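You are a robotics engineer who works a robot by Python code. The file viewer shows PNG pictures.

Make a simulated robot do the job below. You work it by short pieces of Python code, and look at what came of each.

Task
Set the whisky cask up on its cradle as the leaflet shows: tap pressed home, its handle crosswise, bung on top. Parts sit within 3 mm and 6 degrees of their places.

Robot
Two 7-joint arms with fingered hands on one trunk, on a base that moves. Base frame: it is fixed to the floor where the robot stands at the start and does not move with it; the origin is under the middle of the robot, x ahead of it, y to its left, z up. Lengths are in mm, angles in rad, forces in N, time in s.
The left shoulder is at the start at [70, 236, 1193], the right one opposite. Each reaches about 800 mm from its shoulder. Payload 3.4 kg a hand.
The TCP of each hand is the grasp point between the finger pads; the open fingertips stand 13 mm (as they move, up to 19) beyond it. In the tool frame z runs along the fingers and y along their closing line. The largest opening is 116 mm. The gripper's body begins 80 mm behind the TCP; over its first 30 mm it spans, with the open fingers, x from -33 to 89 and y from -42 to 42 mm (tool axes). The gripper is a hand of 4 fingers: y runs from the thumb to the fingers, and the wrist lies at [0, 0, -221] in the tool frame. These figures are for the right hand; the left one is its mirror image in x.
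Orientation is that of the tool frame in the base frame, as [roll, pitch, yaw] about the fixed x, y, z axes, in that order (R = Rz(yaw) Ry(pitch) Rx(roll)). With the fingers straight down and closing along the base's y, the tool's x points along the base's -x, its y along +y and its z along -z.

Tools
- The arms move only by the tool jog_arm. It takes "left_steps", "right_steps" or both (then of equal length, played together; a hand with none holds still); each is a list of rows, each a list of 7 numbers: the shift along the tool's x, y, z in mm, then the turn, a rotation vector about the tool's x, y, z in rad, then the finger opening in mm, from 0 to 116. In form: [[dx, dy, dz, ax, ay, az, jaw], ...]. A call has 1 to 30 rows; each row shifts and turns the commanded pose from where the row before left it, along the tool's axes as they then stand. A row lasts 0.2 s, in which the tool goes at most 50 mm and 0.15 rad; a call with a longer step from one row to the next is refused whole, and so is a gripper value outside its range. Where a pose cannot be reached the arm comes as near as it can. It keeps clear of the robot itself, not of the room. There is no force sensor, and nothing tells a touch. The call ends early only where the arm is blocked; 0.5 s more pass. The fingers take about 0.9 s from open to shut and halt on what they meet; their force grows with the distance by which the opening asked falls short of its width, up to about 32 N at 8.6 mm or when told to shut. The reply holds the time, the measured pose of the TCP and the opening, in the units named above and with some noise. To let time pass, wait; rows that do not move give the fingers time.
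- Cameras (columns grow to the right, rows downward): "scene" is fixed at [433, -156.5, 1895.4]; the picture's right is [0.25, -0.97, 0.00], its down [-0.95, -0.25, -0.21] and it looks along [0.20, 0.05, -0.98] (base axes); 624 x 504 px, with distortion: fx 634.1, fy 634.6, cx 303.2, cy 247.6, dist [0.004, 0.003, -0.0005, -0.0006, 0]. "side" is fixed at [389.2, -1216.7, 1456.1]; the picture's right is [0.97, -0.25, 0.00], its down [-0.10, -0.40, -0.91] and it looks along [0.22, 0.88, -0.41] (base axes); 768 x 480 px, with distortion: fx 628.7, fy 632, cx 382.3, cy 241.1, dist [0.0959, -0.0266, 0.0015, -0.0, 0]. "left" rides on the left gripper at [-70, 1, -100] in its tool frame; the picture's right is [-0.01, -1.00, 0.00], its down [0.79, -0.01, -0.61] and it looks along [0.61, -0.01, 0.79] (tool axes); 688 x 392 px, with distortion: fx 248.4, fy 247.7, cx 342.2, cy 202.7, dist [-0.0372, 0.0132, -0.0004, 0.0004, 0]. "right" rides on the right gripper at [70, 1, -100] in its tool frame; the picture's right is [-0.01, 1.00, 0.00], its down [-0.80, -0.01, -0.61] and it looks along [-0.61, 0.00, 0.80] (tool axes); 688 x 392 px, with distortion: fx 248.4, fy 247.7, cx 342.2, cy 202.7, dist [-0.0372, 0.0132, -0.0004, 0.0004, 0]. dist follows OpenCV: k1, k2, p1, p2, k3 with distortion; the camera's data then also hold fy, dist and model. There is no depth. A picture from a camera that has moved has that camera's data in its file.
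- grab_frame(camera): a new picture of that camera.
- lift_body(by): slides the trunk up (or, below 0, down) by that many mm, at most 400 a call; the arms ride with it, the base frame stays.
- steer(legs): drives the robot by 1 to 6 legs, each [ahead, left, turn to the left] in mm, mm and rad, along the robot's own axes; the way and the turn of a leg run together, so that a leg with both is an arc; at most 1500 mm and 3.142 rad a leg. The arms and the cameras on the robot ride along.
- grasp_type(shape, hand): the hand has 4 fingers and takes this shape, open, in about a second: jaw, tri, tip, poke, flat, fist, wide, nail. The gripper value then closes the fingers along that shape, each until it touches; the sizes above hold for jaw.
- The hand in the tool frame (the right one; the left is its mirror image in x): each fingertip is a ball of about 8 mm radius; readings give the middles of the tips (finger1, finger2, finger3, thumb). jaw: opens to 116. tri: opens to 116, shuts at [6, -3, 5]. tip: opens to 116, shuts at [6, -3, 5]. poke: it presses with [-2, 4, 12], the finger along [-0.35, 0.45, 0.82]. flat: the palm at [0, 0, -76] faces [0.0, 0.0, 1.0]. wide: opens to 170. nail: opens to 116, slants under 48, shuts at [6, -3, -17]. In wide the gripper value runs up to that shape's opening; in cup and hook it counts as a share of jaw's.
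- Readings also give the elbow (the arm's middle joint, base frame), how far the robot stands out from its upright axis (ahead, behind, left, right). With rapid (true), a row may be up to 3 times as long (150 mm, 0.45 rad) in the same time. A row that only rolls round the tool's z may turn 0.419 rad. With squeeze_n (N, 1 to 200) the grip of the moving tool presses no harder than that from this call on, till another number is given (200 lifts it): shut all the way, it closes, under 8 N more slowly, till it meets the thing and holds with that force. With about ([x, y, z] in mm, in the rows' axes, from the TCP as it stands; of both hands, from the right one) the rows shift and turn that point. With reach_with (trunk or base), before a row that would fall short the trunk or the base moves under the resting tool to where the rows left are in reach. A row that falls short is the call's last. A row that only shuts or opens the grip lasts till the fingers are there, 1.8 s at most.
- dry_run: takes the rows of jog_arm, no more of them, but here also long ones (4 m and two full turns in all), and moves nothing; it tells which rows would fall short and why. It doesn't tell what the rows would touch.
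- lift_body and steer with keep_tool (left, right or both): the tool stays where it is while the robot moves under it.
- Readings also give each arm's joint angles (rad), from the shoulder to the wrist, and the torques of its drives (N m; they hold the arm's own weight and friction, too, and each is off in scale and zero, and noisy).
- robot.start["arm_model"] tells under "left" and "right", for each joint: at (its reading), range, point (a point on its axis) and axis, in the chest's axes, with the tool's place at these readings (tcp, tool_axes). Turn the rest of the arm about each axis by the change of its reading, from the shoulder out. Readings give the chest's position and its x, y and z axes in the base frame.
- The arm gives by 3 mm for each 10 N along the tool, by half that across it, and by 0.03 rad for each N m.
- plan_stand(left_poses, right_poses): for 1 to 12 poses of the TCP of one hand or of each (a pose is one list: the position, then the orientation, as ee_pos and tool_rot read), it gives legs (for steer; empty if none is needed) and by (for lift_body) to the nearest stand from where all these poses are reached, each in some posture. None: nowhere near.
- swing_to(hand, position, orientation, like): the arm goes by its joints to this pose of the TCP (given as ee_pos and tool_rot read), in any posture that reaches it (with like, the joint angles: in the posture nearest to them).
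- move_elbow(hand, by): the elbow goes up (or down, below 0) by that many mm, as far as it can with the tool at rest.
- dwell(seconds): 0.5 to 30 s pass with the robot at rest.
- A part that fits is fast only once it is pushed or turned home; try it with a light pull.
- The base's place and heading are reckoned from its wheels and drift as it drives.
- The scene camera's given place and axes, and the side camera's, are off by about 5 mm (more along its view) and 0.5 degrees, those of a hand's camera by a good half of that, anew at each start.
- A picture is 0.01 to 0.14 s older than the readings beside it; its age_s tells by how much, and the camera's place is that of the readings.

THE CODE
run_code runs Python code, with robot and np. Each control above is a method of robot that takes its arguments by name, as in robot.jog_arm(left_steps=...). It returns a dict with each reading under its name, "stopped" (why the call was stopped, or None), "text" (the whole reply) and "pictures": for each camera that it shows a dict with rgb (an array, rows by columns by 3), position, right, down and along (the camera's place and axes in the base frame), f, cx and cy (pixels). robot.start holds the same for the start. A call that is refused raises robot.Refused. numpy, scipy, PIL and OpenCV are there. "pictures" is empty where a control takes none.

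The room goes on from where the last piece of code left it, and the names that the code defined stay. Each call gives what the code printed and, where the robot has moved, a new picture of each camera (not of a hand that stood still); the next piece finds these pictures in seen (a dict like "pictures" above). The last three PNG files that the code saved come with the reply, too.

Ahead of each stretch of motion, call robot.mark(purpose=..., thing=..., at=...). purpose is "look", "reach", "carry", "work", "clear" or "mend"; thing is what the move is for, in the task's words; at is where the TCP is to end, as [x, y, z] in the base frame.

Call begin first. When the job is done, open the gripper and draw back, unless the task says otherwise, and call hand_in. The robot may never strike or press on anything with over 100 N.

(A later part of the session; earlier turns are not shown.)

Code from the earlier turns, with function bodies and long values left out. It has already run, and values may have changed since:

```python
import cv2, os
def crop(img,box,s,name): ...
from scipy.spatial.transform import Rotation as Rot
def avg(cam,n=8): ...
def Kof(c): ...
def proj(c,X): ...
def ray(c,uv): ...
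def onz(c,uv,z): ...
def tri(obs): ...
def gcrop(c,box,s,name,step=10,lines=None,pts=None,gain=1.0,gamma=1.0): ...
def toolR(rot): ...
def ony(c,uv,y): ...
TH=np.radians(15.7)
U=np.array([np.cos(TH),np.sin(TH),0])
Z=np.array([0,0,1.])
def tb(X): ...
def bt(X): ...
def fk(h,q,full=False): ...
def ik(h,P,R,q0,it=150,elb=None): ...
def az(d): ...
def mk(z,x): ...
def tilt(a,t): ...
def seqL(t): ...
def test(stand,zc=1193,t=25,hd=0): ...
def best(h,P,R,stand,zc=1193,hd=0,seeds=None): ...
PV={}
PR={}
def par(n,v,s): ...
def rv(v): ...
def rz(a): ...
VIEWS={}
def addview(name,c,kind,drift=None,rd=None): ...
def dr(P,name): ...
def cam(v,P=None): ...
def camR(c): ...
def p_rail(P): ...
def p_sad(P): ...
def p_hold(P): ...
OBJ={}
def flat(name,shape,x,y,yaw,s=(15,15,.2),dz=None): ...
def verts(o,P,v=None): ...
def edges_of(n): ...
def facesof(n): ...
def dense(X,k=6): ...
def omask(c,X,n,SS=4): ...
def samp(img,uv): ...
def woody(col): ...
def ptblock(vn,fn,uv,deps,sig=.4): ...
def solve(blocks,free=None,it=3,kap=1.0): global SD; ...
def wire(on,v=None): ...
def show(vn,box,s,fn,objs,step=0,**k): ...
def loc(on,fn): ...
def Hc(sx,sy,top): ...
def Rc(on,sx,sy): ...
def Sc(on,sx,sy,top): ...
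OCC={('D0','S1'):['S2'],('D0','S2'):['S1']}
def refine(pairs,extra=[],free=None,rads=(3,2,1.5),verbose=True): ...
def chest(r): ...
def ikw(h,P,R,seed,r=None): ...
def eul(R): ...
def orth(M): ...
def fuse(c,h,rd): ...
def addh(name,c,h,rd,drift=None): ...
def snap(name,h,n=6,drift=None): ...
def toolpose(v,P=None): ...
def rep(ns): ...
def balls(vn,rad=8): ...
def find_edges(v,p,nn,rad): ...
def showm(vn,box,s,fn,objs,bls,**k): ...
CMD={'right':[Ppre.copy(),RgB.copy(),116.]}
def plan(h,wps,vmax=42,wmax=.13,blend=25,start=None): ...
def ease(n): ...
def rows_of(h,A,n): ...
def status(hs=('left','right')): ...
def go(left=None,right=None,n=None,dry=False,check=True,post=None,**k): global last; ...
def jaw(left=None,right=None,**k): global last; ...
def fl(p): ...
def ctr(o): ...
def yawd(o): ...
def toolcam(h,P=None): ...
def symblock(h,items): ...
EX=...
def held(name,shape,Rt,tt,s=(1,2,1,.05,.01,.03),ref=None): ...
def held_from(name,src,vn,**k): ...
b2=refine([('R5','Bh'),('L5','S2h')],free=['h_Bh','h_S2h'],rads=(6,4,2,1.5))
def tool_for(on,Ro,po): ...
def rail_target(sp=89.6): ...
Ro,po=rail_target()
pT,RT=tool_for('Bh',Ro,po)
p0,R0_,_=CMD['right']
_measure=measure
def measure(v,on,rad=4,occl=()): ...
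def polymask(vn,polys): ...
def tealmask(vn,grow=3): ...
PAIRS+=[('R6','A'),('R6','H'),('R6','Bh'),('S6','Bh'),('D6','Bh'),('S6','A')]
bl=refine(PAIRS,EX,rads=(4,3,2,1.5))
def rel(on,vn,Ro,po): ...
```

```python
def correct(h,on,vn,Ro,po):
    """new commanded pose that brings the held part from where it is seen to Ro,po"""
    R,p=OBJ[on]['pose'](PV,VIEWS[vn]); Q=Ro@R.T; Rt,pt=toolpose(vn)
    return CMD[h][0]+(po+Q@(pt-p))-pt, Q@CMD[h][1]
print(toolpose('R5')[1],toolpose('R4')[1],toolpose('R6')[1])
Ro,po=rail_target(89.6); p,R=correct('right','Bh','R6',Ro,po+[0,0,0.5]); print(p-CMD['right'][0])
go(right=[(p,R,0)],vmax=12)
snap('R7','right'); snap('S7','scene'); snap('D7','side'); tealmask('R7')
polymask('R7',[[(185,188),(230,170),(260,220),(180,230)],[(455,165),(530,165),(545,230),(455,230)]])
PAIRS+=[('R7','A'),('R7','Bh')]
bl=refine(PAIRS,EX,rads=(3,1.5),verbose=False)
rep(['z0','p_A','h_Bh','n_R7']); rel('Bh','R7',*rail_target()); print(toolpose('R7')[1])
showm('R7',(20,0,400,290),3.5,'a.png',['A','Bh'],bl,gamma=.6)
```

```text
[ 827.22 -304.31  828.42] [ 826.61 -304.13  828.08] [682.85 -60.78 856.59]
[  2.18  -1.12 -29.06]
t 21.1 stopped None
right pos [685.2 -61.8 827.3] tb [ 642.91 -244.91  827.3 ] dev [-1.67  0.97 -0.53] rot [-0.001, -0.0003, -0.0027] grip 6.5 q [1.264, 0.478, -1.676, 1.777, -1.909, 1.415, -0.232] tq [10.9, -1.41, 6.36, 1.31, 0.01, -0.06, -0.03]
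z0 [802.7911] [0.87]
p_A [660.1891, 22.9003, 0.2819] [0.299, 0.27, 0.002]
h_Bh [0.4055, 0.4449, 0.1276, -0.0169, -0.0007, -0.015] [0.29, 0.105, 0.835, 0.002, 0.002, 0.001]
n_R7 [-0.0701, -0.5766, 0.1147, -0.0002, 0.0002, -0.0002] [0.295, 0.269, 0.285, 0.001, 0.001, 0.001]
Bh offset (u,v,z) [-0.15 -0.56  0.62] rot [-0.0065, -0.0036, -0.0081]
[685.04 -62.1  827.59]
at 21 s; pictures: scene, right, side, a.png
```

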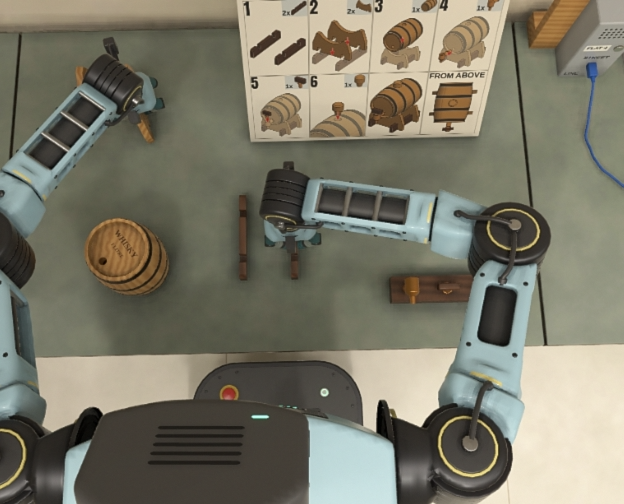

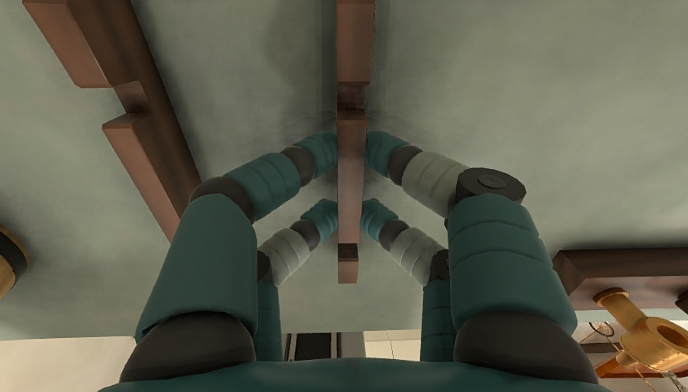

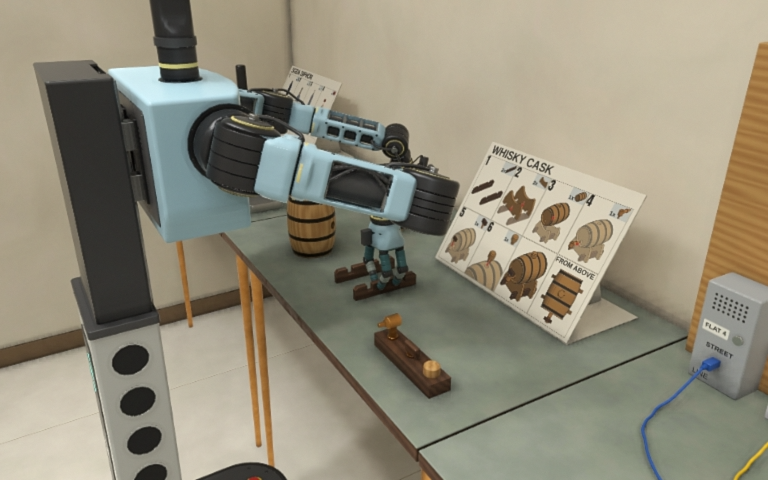

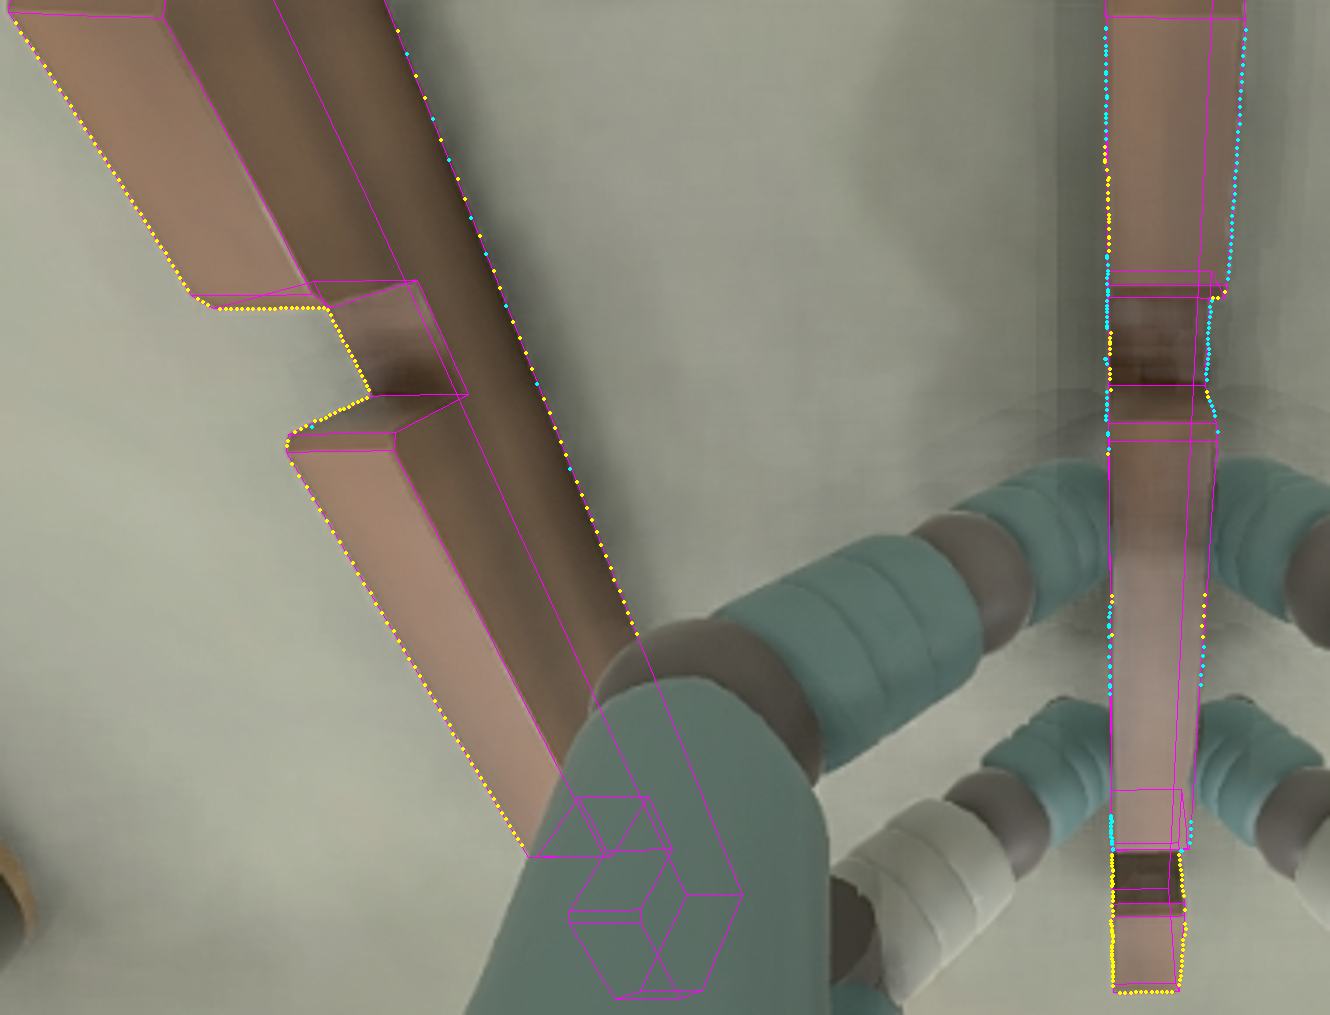

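```python
p0,R0_,_=CMD['right']
robot.mark(purpose='clear',thing='second rail',at=fl(bt([720,-370,935])))
go(right=[(p0,R0_,30)],n=3,squeeze_n=200)
snap('R8','right'); tealmask('R8'); polymask('R8',[[(140,180),(230,155),(260,220),(140,230)],[(465,165),(560,165),(565,230),(465,230)]])
R_,p_=OBJ['Bh']['pose'](PV,VIEWS['R7']); flat('B2','rail',p_[0],p_[1],PV['p_A'][2])
PAIRS+=[('R8','A'),('R8','B2')]
bl=refine(PAIRS,EX,rads=(4,2,1.5),verbose=False); rep(['p_A','p_B2'])
def cradle(a='A',b='B2'):
    out=[]
    for s in(1,-1):
        pa=ctr(a)+az(yawd(a))*s*PV['rail'][3]; pb=ctr(b)+az(yawd(b))*s*PV['rail'][3]; d=pb-pa
        out.append(((pa+pb)/2,np.arctan2(d[1],d[0]),np.linalg.norm(d)))
    return out
print(cradle())
```

```text
t 22.5 stopped None
right pos [685.3 -61.3 826.8] tb [ 643.14 -244.46  826.8 ] dev [-1.57  1.47 -1.03] rot [-0.001, -0.0003, -0.0027] grip 29.2 q [1.264, 0.476, -1.676, 1.775, -1.909, 1.414, -0.232] tq [11.38, -0.72, 6.53, 1.59, 0.05, -0.02, 0.04]
p_A [660.1787, 22.9186, 0.2817] [0.286, 0.251, 0.001]
p_B2 [685.039, -63.4777, 0.2724] [0.278, 0.255, 0.002]
[(array([711.05,  -9.35, 802.88]), np.float64(-1.2906311223259208), np.float64(90.27226642202211)), (array([634.17, -31.21, 802.88]), np.float64(-1.290605255091009), np.float64(89.53165614632346))]
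at 23 s; pictures: scene, right, side
```

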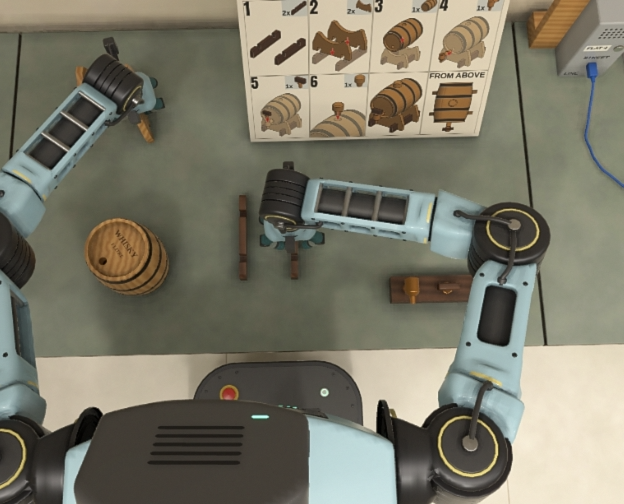

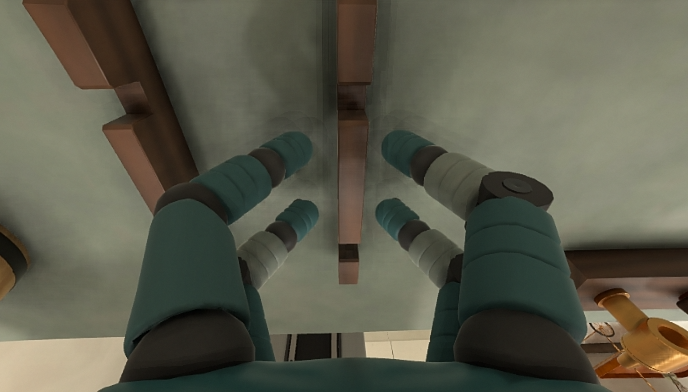

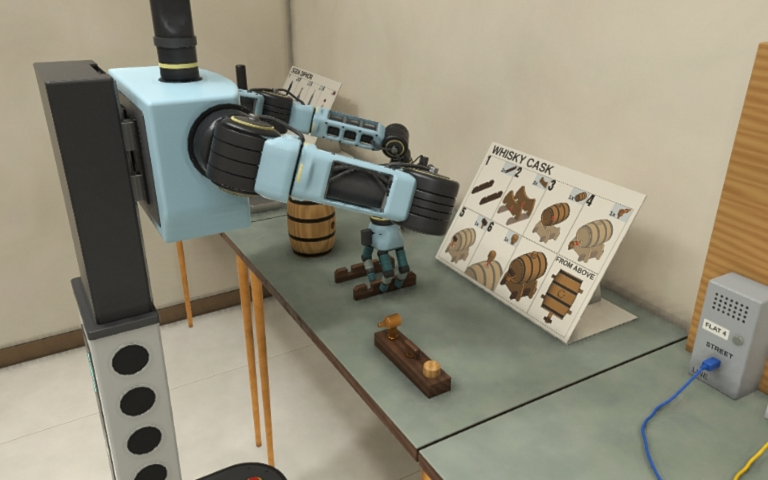

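```python
pc,yc,_=cradle()[0]
pT,RT=tool_for('S2h',rz(yc),pc); print(tb(pT),tb(RT.T).T)
def slerp(Ra,Rb,t): return (Rot.from_rotvec(Rot.from_matrix(Rb@Ra.T).as_rotvec()*t)*Rot.from_matrix(Ra)).as_matrix()
pl_,Rl_,_=CMD['left']; p0,R0_,_=CMD['right']
THd=np.degrees(TH)
Rpark=mk(-Z,az(THd-56))
mv=dict(left=[(pl_+[0,0,70],Rl_,0),(bt([765,-50,925]),slerp(Rl_,RT,.55),0),(pT+[0,0,80],RT,0),(pT+[0,0,42],RT,0)],
        right=[(p0+[0,0,65],R0_,36),(bt([722,-375,930]),Rpark,116)])
robot.mark(purpose='carry',thing='first saddle',at=fl(pT))
go(**mv,blend=30)
snap('L9','left'); snap('R9','right'); snap('S9','scene'); snap('D9','side');
```

```text
[ 680.74 -199.5   834.19] [[ 0.01  1.    0.03]
 [ 0.94 -0.   -0.33]
 [-0.33  0.03 -0.94]]
t 27.7 stopped None
left pos [706.1  -8.5 877.2] tb [ 677.46 -199.25  877.2 ] dev [-3.23 -0.65  1.01] rot [0.0019, 0.0006, -0.0006] grip 6.1 q [1.323, 0.478, -1.606, 1.714, -1.728, 1.131, -1.93] tq [13.32, 0.61, 6.26, 1.49, 0.14, -0.43, 0.16]
right pos [ 796.  -166.   928.9] tb [ 721.38 -375.2   928.9 ] dev [-0.54 -0.36 -1.1 ] rot [0.0005, -0.0004, 0.0014] grip 115.5 q [1.407, 0.803, -1.484, 1.726, -1.691, 1.553, 0.333] tq [12.16, 0.47, 6.76, 0.65, 0.07, 0.07, -0.02]
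at 28 s; pictures: scene, right, left, side
```

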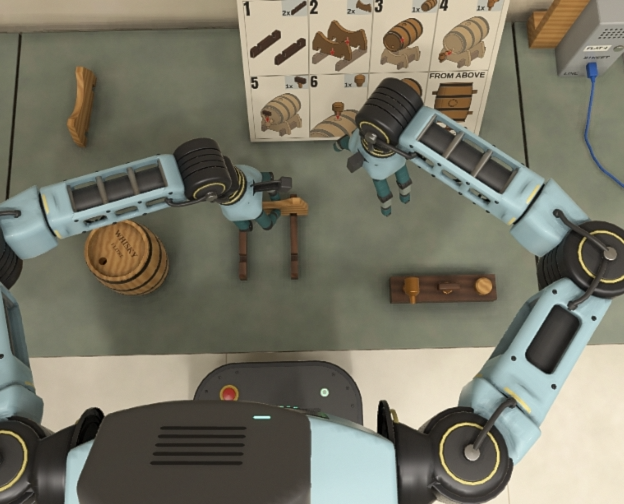

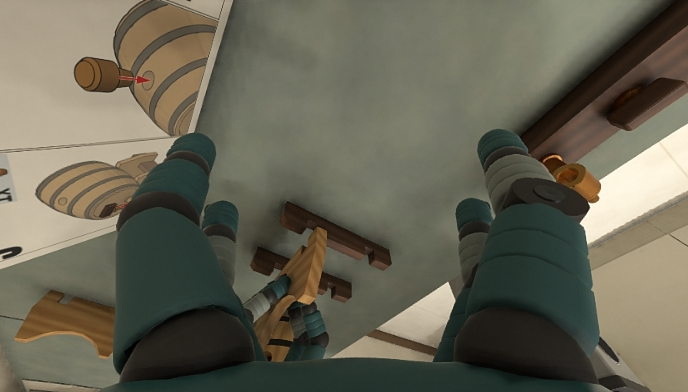

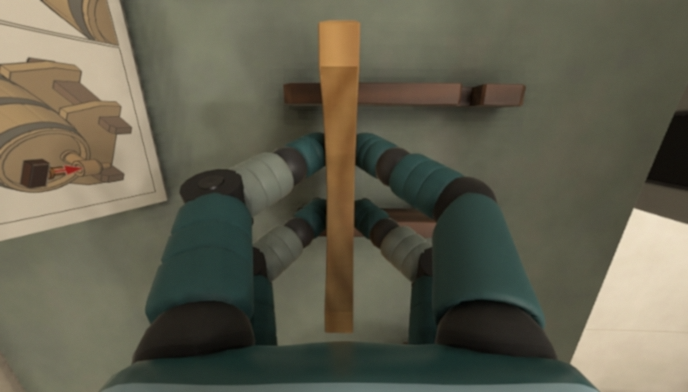

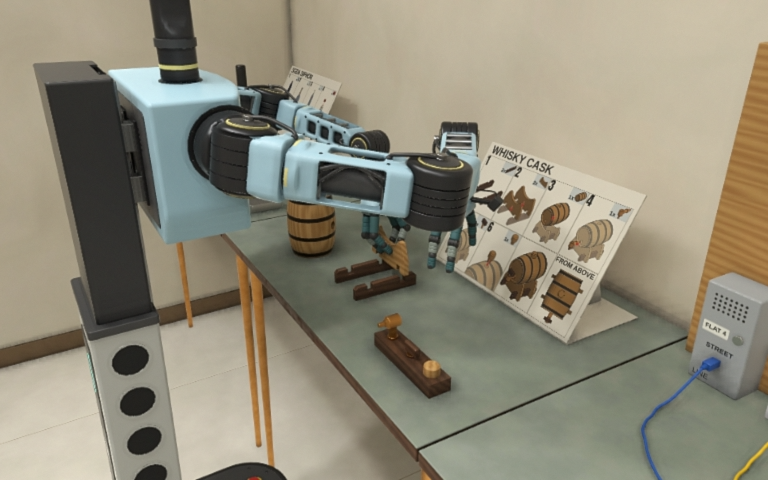

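```python
for n in('L9','R9'): tealmask(n,2)
for n in('R9','S9','D9'): VIEWS[n]['with_left']='L9'
polymask('L9',[[(425,175),(500,175),(530,300),(425,300)],[(370,222),(420,222),(430,290),(380,270)],[(255,220),(315,215),(310,260),(255,290)]])
polymask('R9',[[(240,275),(292,272),(300,296),(330,305),(330,365),(240,365)]])
polymask('S9',[[(215,160),(295,160),(295,196),(282,232),(215,232)]]); polymask('D9',[[(355,200),(415,200),(415,243),(398,243),(390,258),(355,255)]])
for vn in('L9','R9','S9','D9'):
    OCC[(vn,'A')]=['S2h','B2']; OCC[(vn,'B2')]=['S2h','A']; OCC[(vn,'S2h')]=['A','B2']
PR['h_S2h']=(np.array([-.3,.6,.5,-.02,0,.009]),np.array([1,2,1,.05,.01,.03]))
NEW=[(vn,o) for vn in('L9','R9','S9','D9') for o in('A','B2','S2h')]+[('R9','H'),('R9','S1')]
refine(NEW,free=['h_S2h','n_L9','n_R9'],rads=(5,3),verbose=False)
PAIRS+=NEW
bl=refine(PAIRS,EX,rads=(3,2,1.5))
rep(['c_right','c_left','rail','sad','z0','p_A','p_B2','h_S2h','n_L9','n_R9'])
pc,yc,sp=cradle()[0]; print(sp); rel('S2h','L9',rz(yc),pc)
showm('L9',(270,10,540,340),4,'a.png',['A','B2','S2h'],bl,gamma=.6)
showm('R9',(240,190,400,330),8,'b.png',['A','B2','S2h'],bl,gamma=.6)
showm('D9',(325,215,430,305),11,'c.png',['A','B2','S2h'],bl,gamma=.6)
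```

```text
S0/A:81,0.16 S0/B:83,0.10 S0/H:111,0.27 S0/S1:80,0.08 S0/S2:76,0.08 D0/A:75,0.11 D0/B:83,0.05 D0/H:99,0.10 D0/S1:45,0.16 D0/S2:42,0.15 R0/B:74,0.10 R0/H:84,0.13 R1/A:78,0.12 R1/B:93,0.11 R1/H:181,0.17 L1/A:101,0.22 L1/H:107,0.17 R1/S1:87,0.21 R2/B:143,0.25 R2/H:99,0.13 R3/B:230,0.14 R3/H:73,0.09 L3/S1:171,0.10 L3/S2:224,0.21 R4/B:252,0.13 L4/S1:321,0.19 L4/S2:372,0.13 R6/A:144,0.09 R6/H:55,0.10 R6/Bh:289,0.13 S6/Bh:45,0.18 D6/Bh:42,0.09 S6/A:81,0.18 R7/A:181,0.07 R7/Bh:285,0.15 R8/A:151,0.07 R8/B2:281,0.14 L9/A:15,0.24 L9/B2:183,0.22 L9/S2h:330,0.14 R9/A:80,0.13 R9/B2:127,0.11 R9/S2h:30,0.37 S9/A:46,0.18 S9/B2:109,0.16 S9/S2h:18,0.13 D9/A:61,0.12 D9/B2:71,0.15 D9/S2h:17,0.20 R9/H:72,0.14 R9/S1:129,0.17
c_right [-2.6276, 2.1206, 4.3678, -0.0027, 0.0013, 0.0032] [0.149, 0.453, 0.551, 0.001, 0.001, 0.001]
c_left [0.3883, 0.2677, -0.2915, -0.0149, -0.0011, 0.0004] [0.176, 0.456, 0.661, 0.001, 0.001, 0.001]
rail [74.7174, 29.3897, 5.8053, 40.0366, 6.4343, 15.1628, 5.8755, 1.4543] [0.12, 0.08, 0.182, 0.109, 0.026, 0.053, 0.023, 0.095]
sad [69.8957, 29.4436, 55.8841, 69.3374, 44.8081, 47.2328, 44.6239, 6.1032, 14.6574, 5.9725, 1.3307] [0.169, 0.435, 0.129, 0.2, 0.126, 0.149, 0.162, 0.139, 0.193, 0.025, 0.397]
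z0 [802.9312] [0.658]
p_A [660.1563, 22.942, 0.2812] [0.217, 0.197, 0.001]
p_B2 [685.1414, -63.4942, 0.2742] [0.197, 0.178, 0.001]
h_S2h [0.2855, 0.4312, 0.0748, -0.0202, 0.0024, 0.0015] [0.356, 0.123, 0.653, 0.002, 0.003, 0.001]
n_L9 [0.8543, -0.1162, -0.0781, 0.0004, -0.0006, -0.0006] [0.229, 0.36, 0.307, 0.001, 0.001, 0.001]
n_R9 [-0.9424, -0.0773, 0.5392, 0.0005, 0.0008, 0.0005] [0.289, 0.271, 0.262, 0.001, 0.001, 0.001]
90.25767765943274
S2h offset (u,v,z) [-2.76  0.1  41.01] rot [0.0143, -0.0113, -0.0087]
at 28 s; pictures: a.png, b.png, c.png
```

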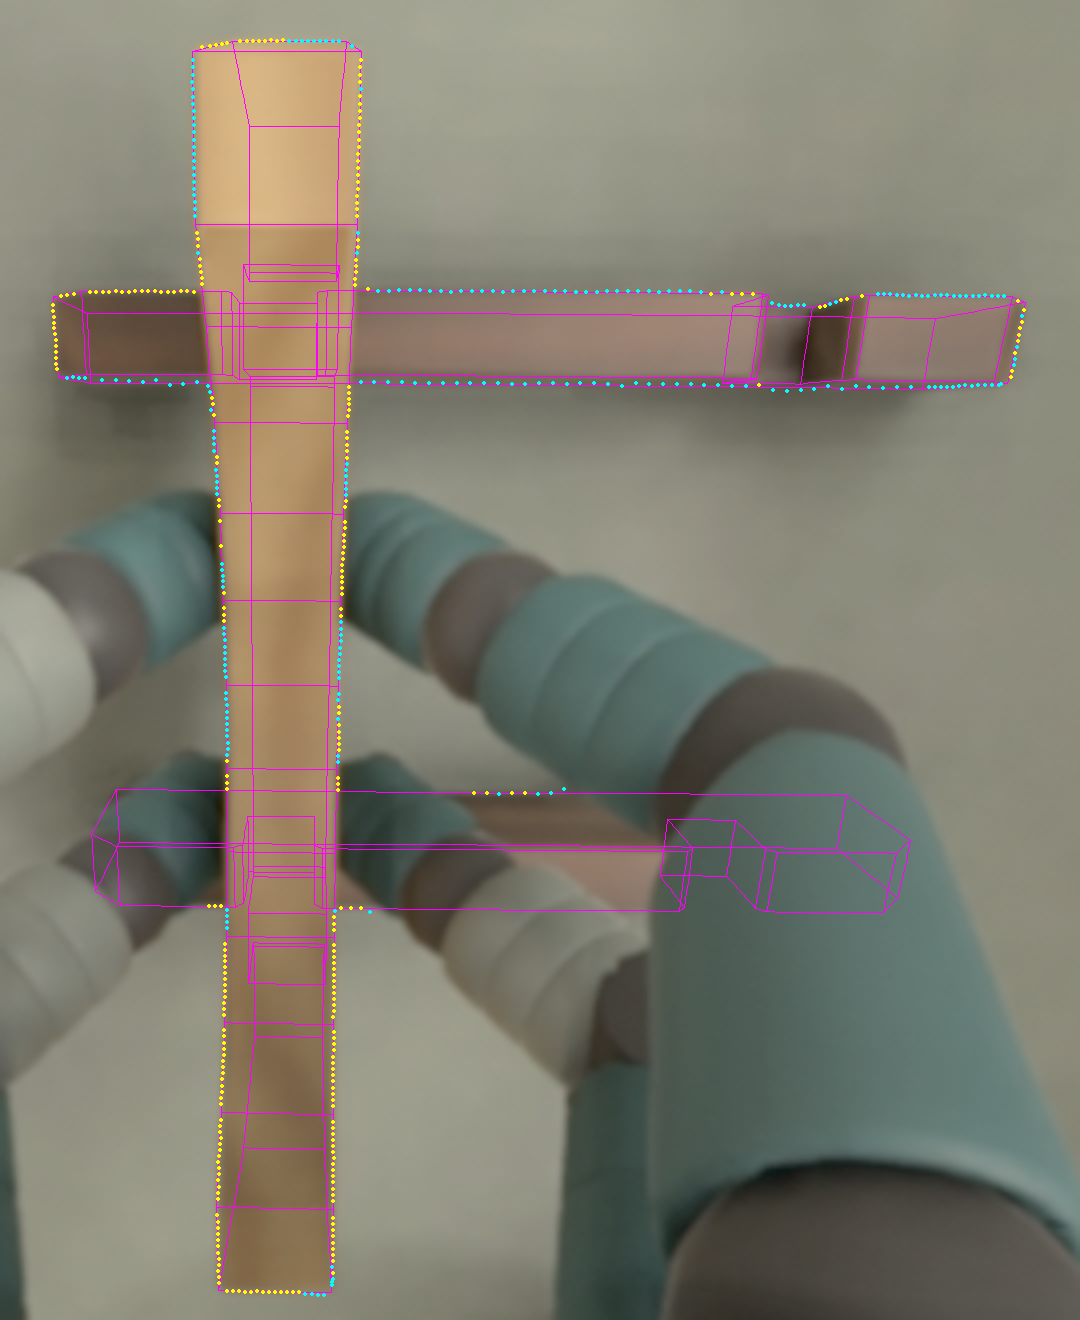

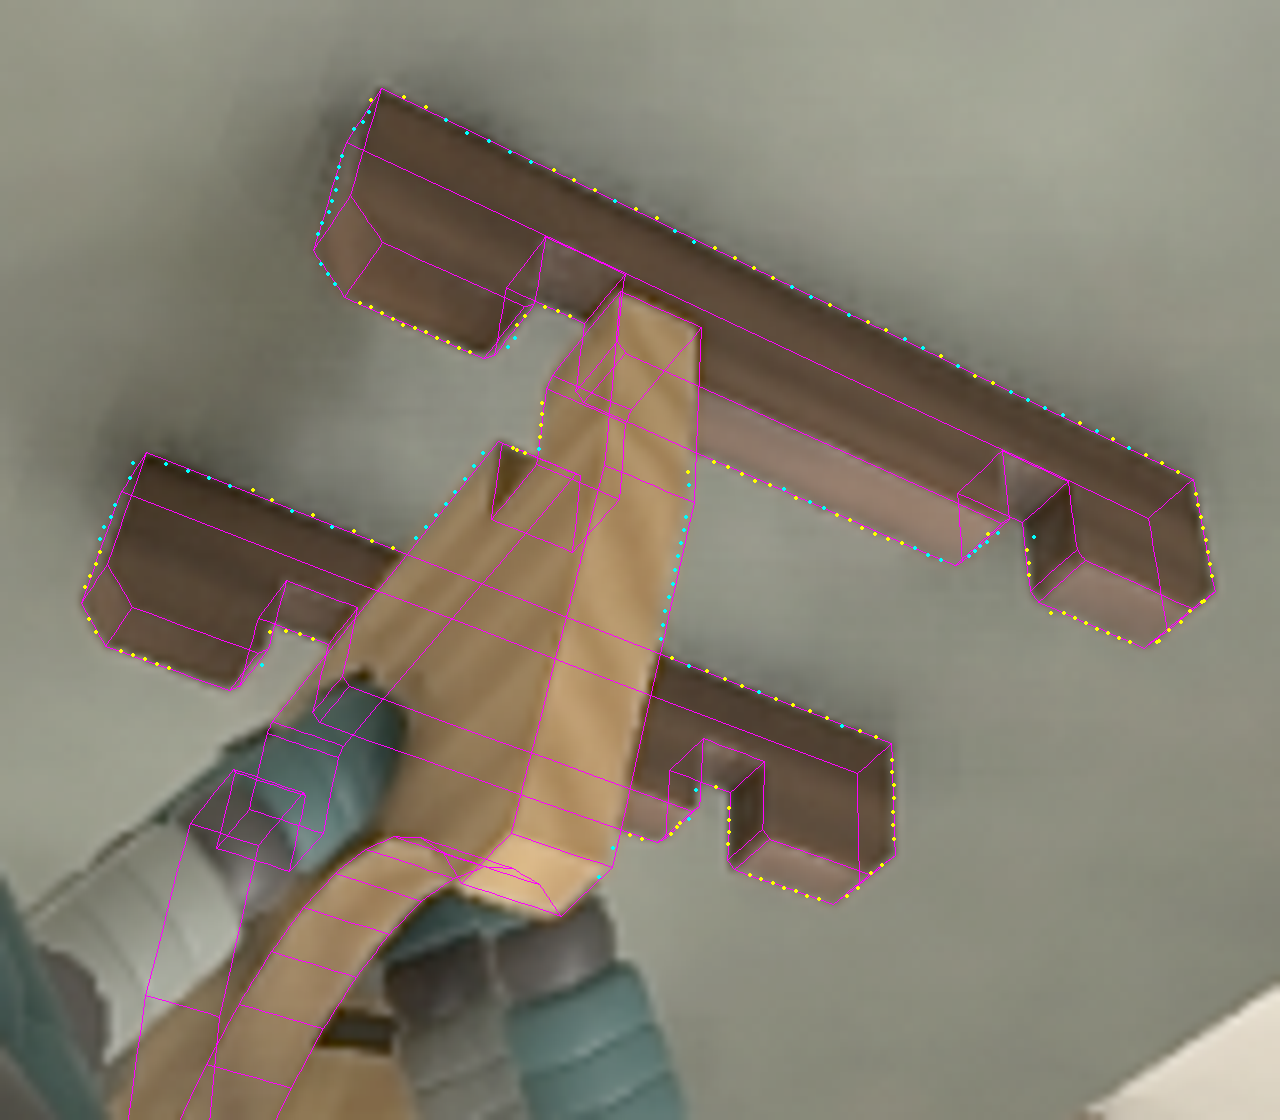

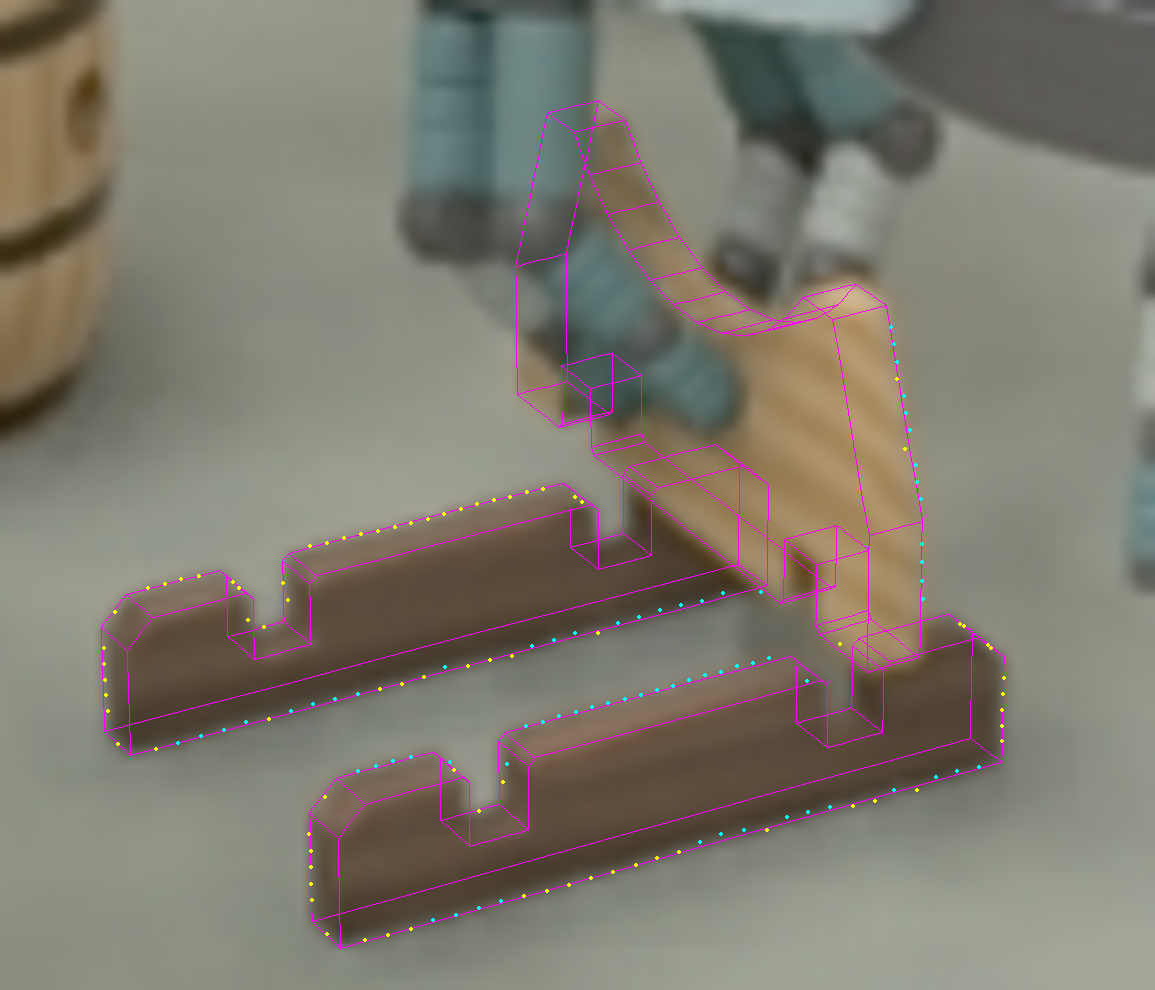

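```python
p,R=correct('left','S2h','L9',rz(yc),pc+[0,0,32.5]-U*.4)
go(left=[(p,R,0)],vmax=6)
def relook(tag,on,rails=('A','B2'),like='9',others=()):
    snap('L'+tag,'left'); snap('R'+tag,'right'); snap('D'+tag,'side')
    for k in 'LRD':
        v=VIEWS[k+tag]
        if k=='L': v['mask']=VIEWS['L9']['mask'].copy()
        if k in 'RL': tealmask(k+tag,2)
        if k!='L': v['with_left']='L'+tag
        al=list(rails)+[on]+list(others)
        for o in al: OCC[(k+tag,o)]=[x for x in al if x!=o]
    return [(k+tag,o) for k in 'LRD' for o in al]
N10=relook('10','S2h'); VIEWS['D10']['mask']=np.roll(VIEWS['D9']['mask'],4,0)|VIEWS['D9']['mask']
PV['n_R10']=PV['n_R9'].copy()
b2=refine(N10,free=['n_L10','n_R10','h_S2h'],rads=(3,2,1.5)); rep(['n_L10','n_R10','h_S2h'])
rel('S2h','L10',rz(yc),pc)
showm('R10',(240,190,400,330),8,'b.png',['A','B2','S2h'],b2,gamma=.6)
```

```text
t 28.8 stopped None
left pos [709.1  -7.2 867.6] tb [ 680.7  -198.81  867.6 ] dev [-2.73 -0.45 -0.06] rot [-0.0001, -0.0016, -0.0006] grip 6.1 q [1.302, 0.478, -1.606, 1.689, -1.724, 1.107, -1.95] tq [12.81, 0.35, 6.35, 1.53, 0.12, -0.5, 0.13]
L10/A:27,0.38 L10/B2:187,0.20 L10/S2h:325,0.13 R10/A:84,0.13 R10/B2:123,0.15 R10/S2h:61,0.23 D10/A:53,0.12 D10/B2:70,0.17 D10/S2h:15,0.12
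n_L10 [0.4074, 0.0782, 0.0711, 0.0004, 0.0001, -0.0002] [0.106, 0.071, 0.117, 0.001, 0.001, 0.001]
n_R10 [-0.944, -0.1832, 0.4724, 0.001, 0.0004, 0.0009] [0.232, 0.213, 0.257, 0.001, 0.001, 0.001]
h_S2h [0.2286, 0.4062, 0.03, -0.0206, -0.0011, 0.0014] [0.052, 0.059, 0.066, 0.002, 0.002, 0.0]
S2h offset (u,v,z) [ 0.08 -0.1  32.37] rot [-0.0055, -0.0009, 0.0]
at 29 s; pictures: scene, left, side, b.png
```

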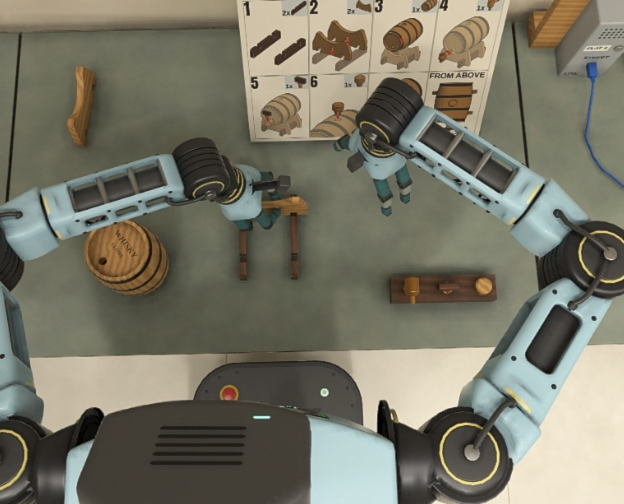

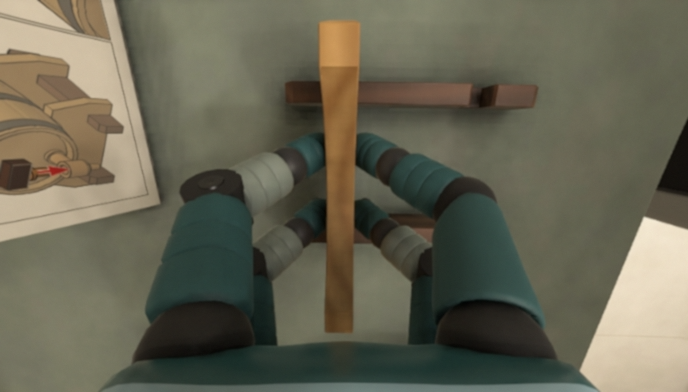

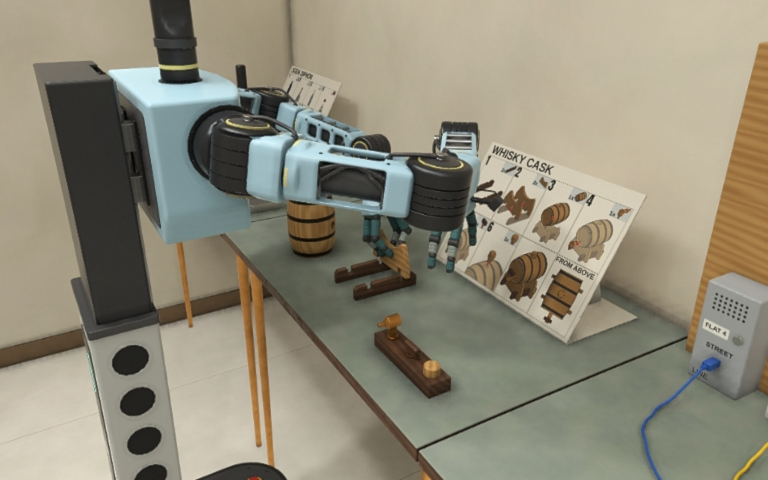

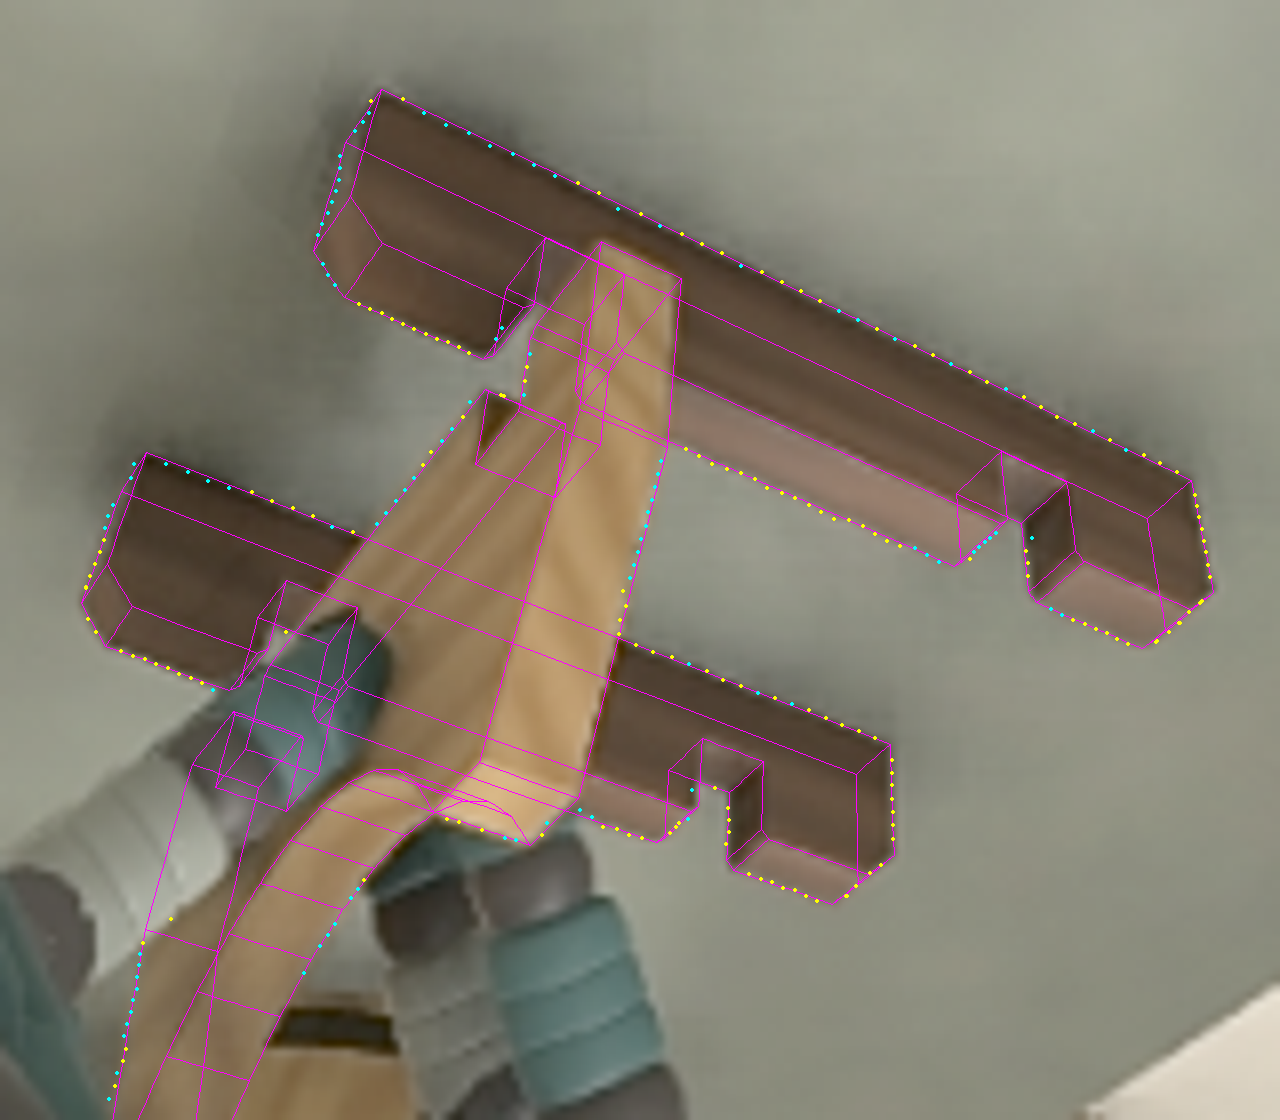

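```python
p,R,_=CMD['left']
go(left=[(p-[0,0,23],rv(U*.003)@R,0)],vmax=7)
N11=relook('11','S2h'); PV['n_R11']=PV['n_R10'].copy()
b2=refine([x for x in N11 if x[0][0]!='D'],free=['n_L11','n_R11','h_S2h'],rads=(3,2,1.5)); rep(['n_L11','h_S2h'])
rel('S2h','L11',rz(yc),pc)
showm('R11',(240,190,400,330),8,'b.png',['A','B2','S2h'],b2,gamma=.6)
```

```text
t 30.5 stopped None
left pos [711.   -7.3 844.6] tb [ 682.5  -199.42  844.6 ] dev [-0.83 -0.55 -0.06] rot [-0.0013, -0.001, 0.002] grip 6.1 q [1.265, 0.464, -1.628, 1.649, -1.752, 1.068, -1.967] tq [12.78, -0.62, 6.16, 1.78, 0.14, -0.48, 0.15]
L11/A:43,0.38 L11/B2:214,0.27 L11/S2h:308,0.12 R11/A:63,0.11 R11/B2:114,0.14 R11/S2h:73,0.36
n_L11 [-0.5897, -0.3867, -0.2008, 0.0009, -0.0007, -0.0036] [0.076, 0.048, 0.092, 0.001, 0.001, 0.0]
h_S2h [0.2495, 0.3933, 0.0951, -0.0199, -0.0023, 0.0016] [0.051, 0.052, 0.058, 0.001, 0.003, 0.0]
S2h offset (u,v,z) [-0.11 -0.47  8.92] rot [-0.0057, -0.0016, -0.0017]
at 30 s; pictures: scene, left, side, b.png
```

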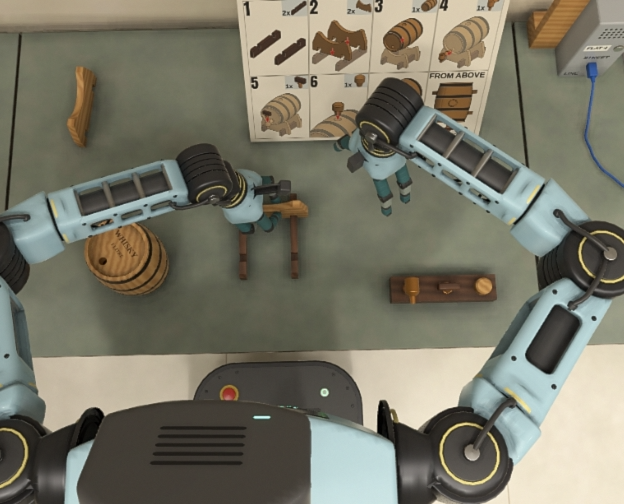

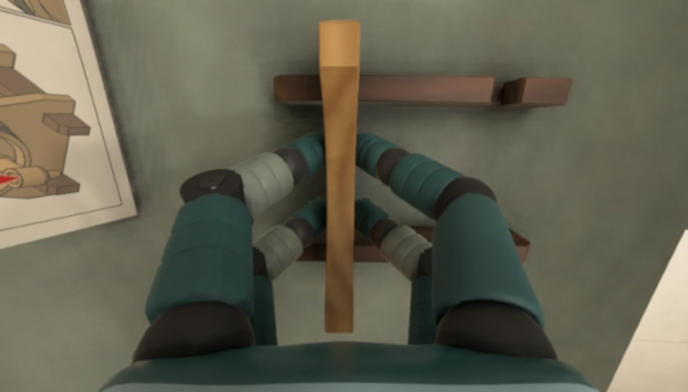

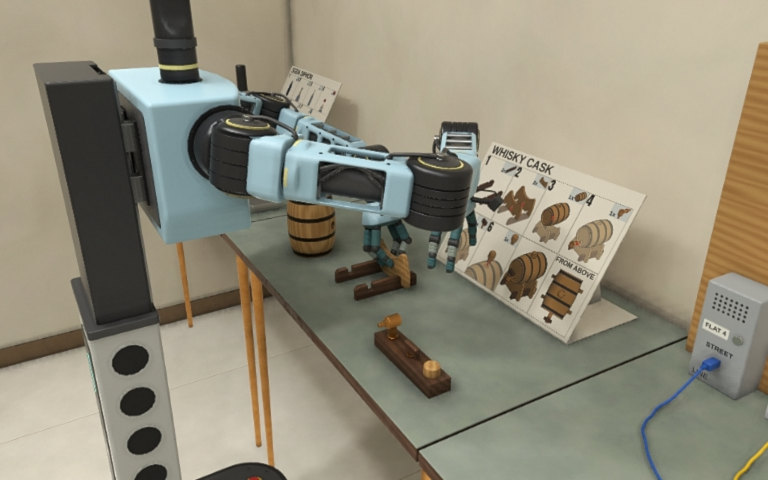

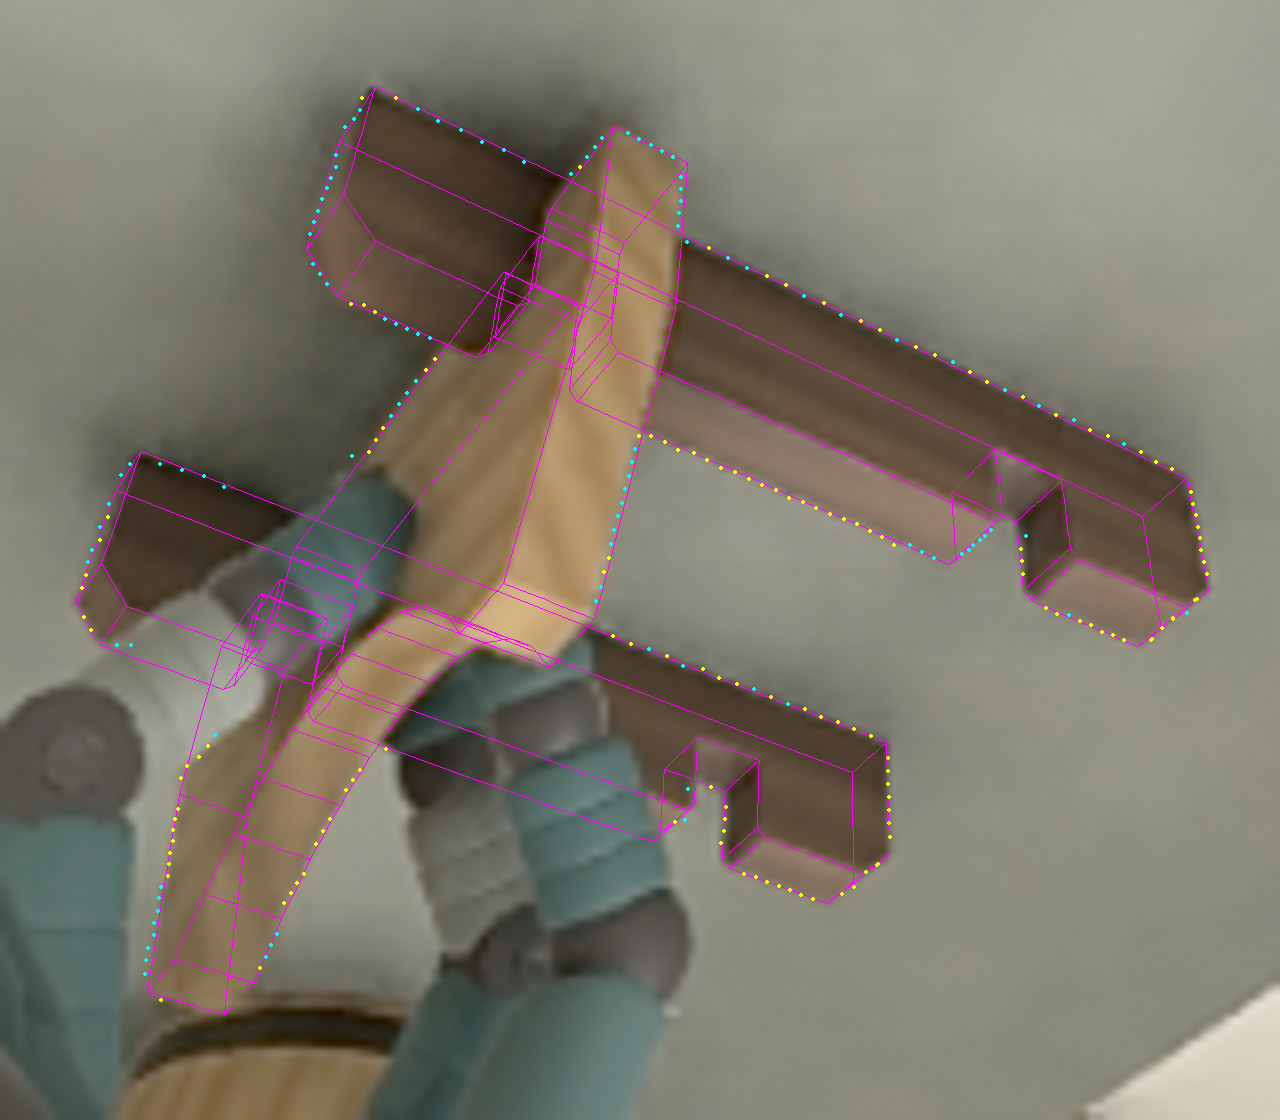

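```python
p,R,_=CMD['left']
robot.mark(purpose='work',thing='first saddle',at=fl(p-[0,0,10]))
go(left=[(p-[0,0,12],R,0)],vmax=6)
N12=relook('12','S2h'); PV['n_R12']=PV['n_R10'].copy()
flat('A3','rail',*PV['p_A'],s=(3,3,.03)); flat('B3','rail',*PV['p_B2'],s=(3,3,.03))
for k in 'LRD':
    for o in('A3','B3','S2h'): OCC[(k+'12',o)]=[x for x in('A3','B3','S2h') if x!=o]
N12=[(k+'12',o) for k in 'LR' for o in('A3','B3','S2h')]+[('R12','H'),('R12','S1')]
b2=refine(N12,free=['n_L12','n_R12','h_S2h','p_A3','p_B3'],rads=(3,2,1.5)); rep(['n_L12','n_R12','h_S2h','p_A3','p_B3'])
pc,yc,sp=cradle('A3','B3')[0]; rel('S2h','L12',rz(yc),pc); print(cradle('A3','B3'))
showm('R12',(240,180,400,330),8,'b.png',['A3','B3','S2h'],b2,gamma=.6)
```

```text
t 31.6 stopped None
left pos [710.1  -8.  835.7] tb [ 681.44 -199.85  835.7 ] dev [-1.73 -1.25  3.04] rot [-0.002, -0.0022, 0.0014] grip 6.1 q [1.248, 0.459, -1.637, 1.635, -1.765, 1.051, -1.974] tq [9.83, 0.48, 3.71, 0.8, 0.14, 0.09, 0.05]
L12/A3:64,0.17 L12/B3:225,0.16 L12/S2h:298,0.12 R12/A3:59,0.13 R12/B3:111,0.14 R12/S2h:71,0.18 R12/H:71,0.14 R12/S1:130,0.12
n_L12 [-0.0784, 0.0426, -0.7544, -0.0005, 0.0004, -0.0002] [0.156, 0.306, 0.122, 0.001, 0.001, 0.001]
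n_R12 [0.1218, -0.0028, 0.0955, 0.0006, -0.0001, -0.0003] [0.24, 0.32, 0.221, 0.001, 0.001, 0.0]
h_S2h [0.257, 0.4253, 0.3469, -0.0217, 0.0023, 0.0014] [0.049, 0.052, 0.056, 0.001, 0.003, 0.0]
p_A3 [660.2732, 22.0051, 0.2803] [0.197, 0.316, 0.002]
p_B3 [685.6965, -64.2121, 0.281] [0.171, 0.307, 0.001]
S2h offset (u,v,z) [-0.32 -0.23 -0.04] rot [-0.0029, 0.0002, -0.0036]
[(array([711.46, -10.01, 802.93]), np.float64(-1.2840466137814244), np.float64(89.85931884502527)), (array([634.51, -32.19, 802.93]), np.float64(-1.2840504453118422), np.float64(89.91566791418633))]
at 32 s; pictures: scene, left, side, b.png
```

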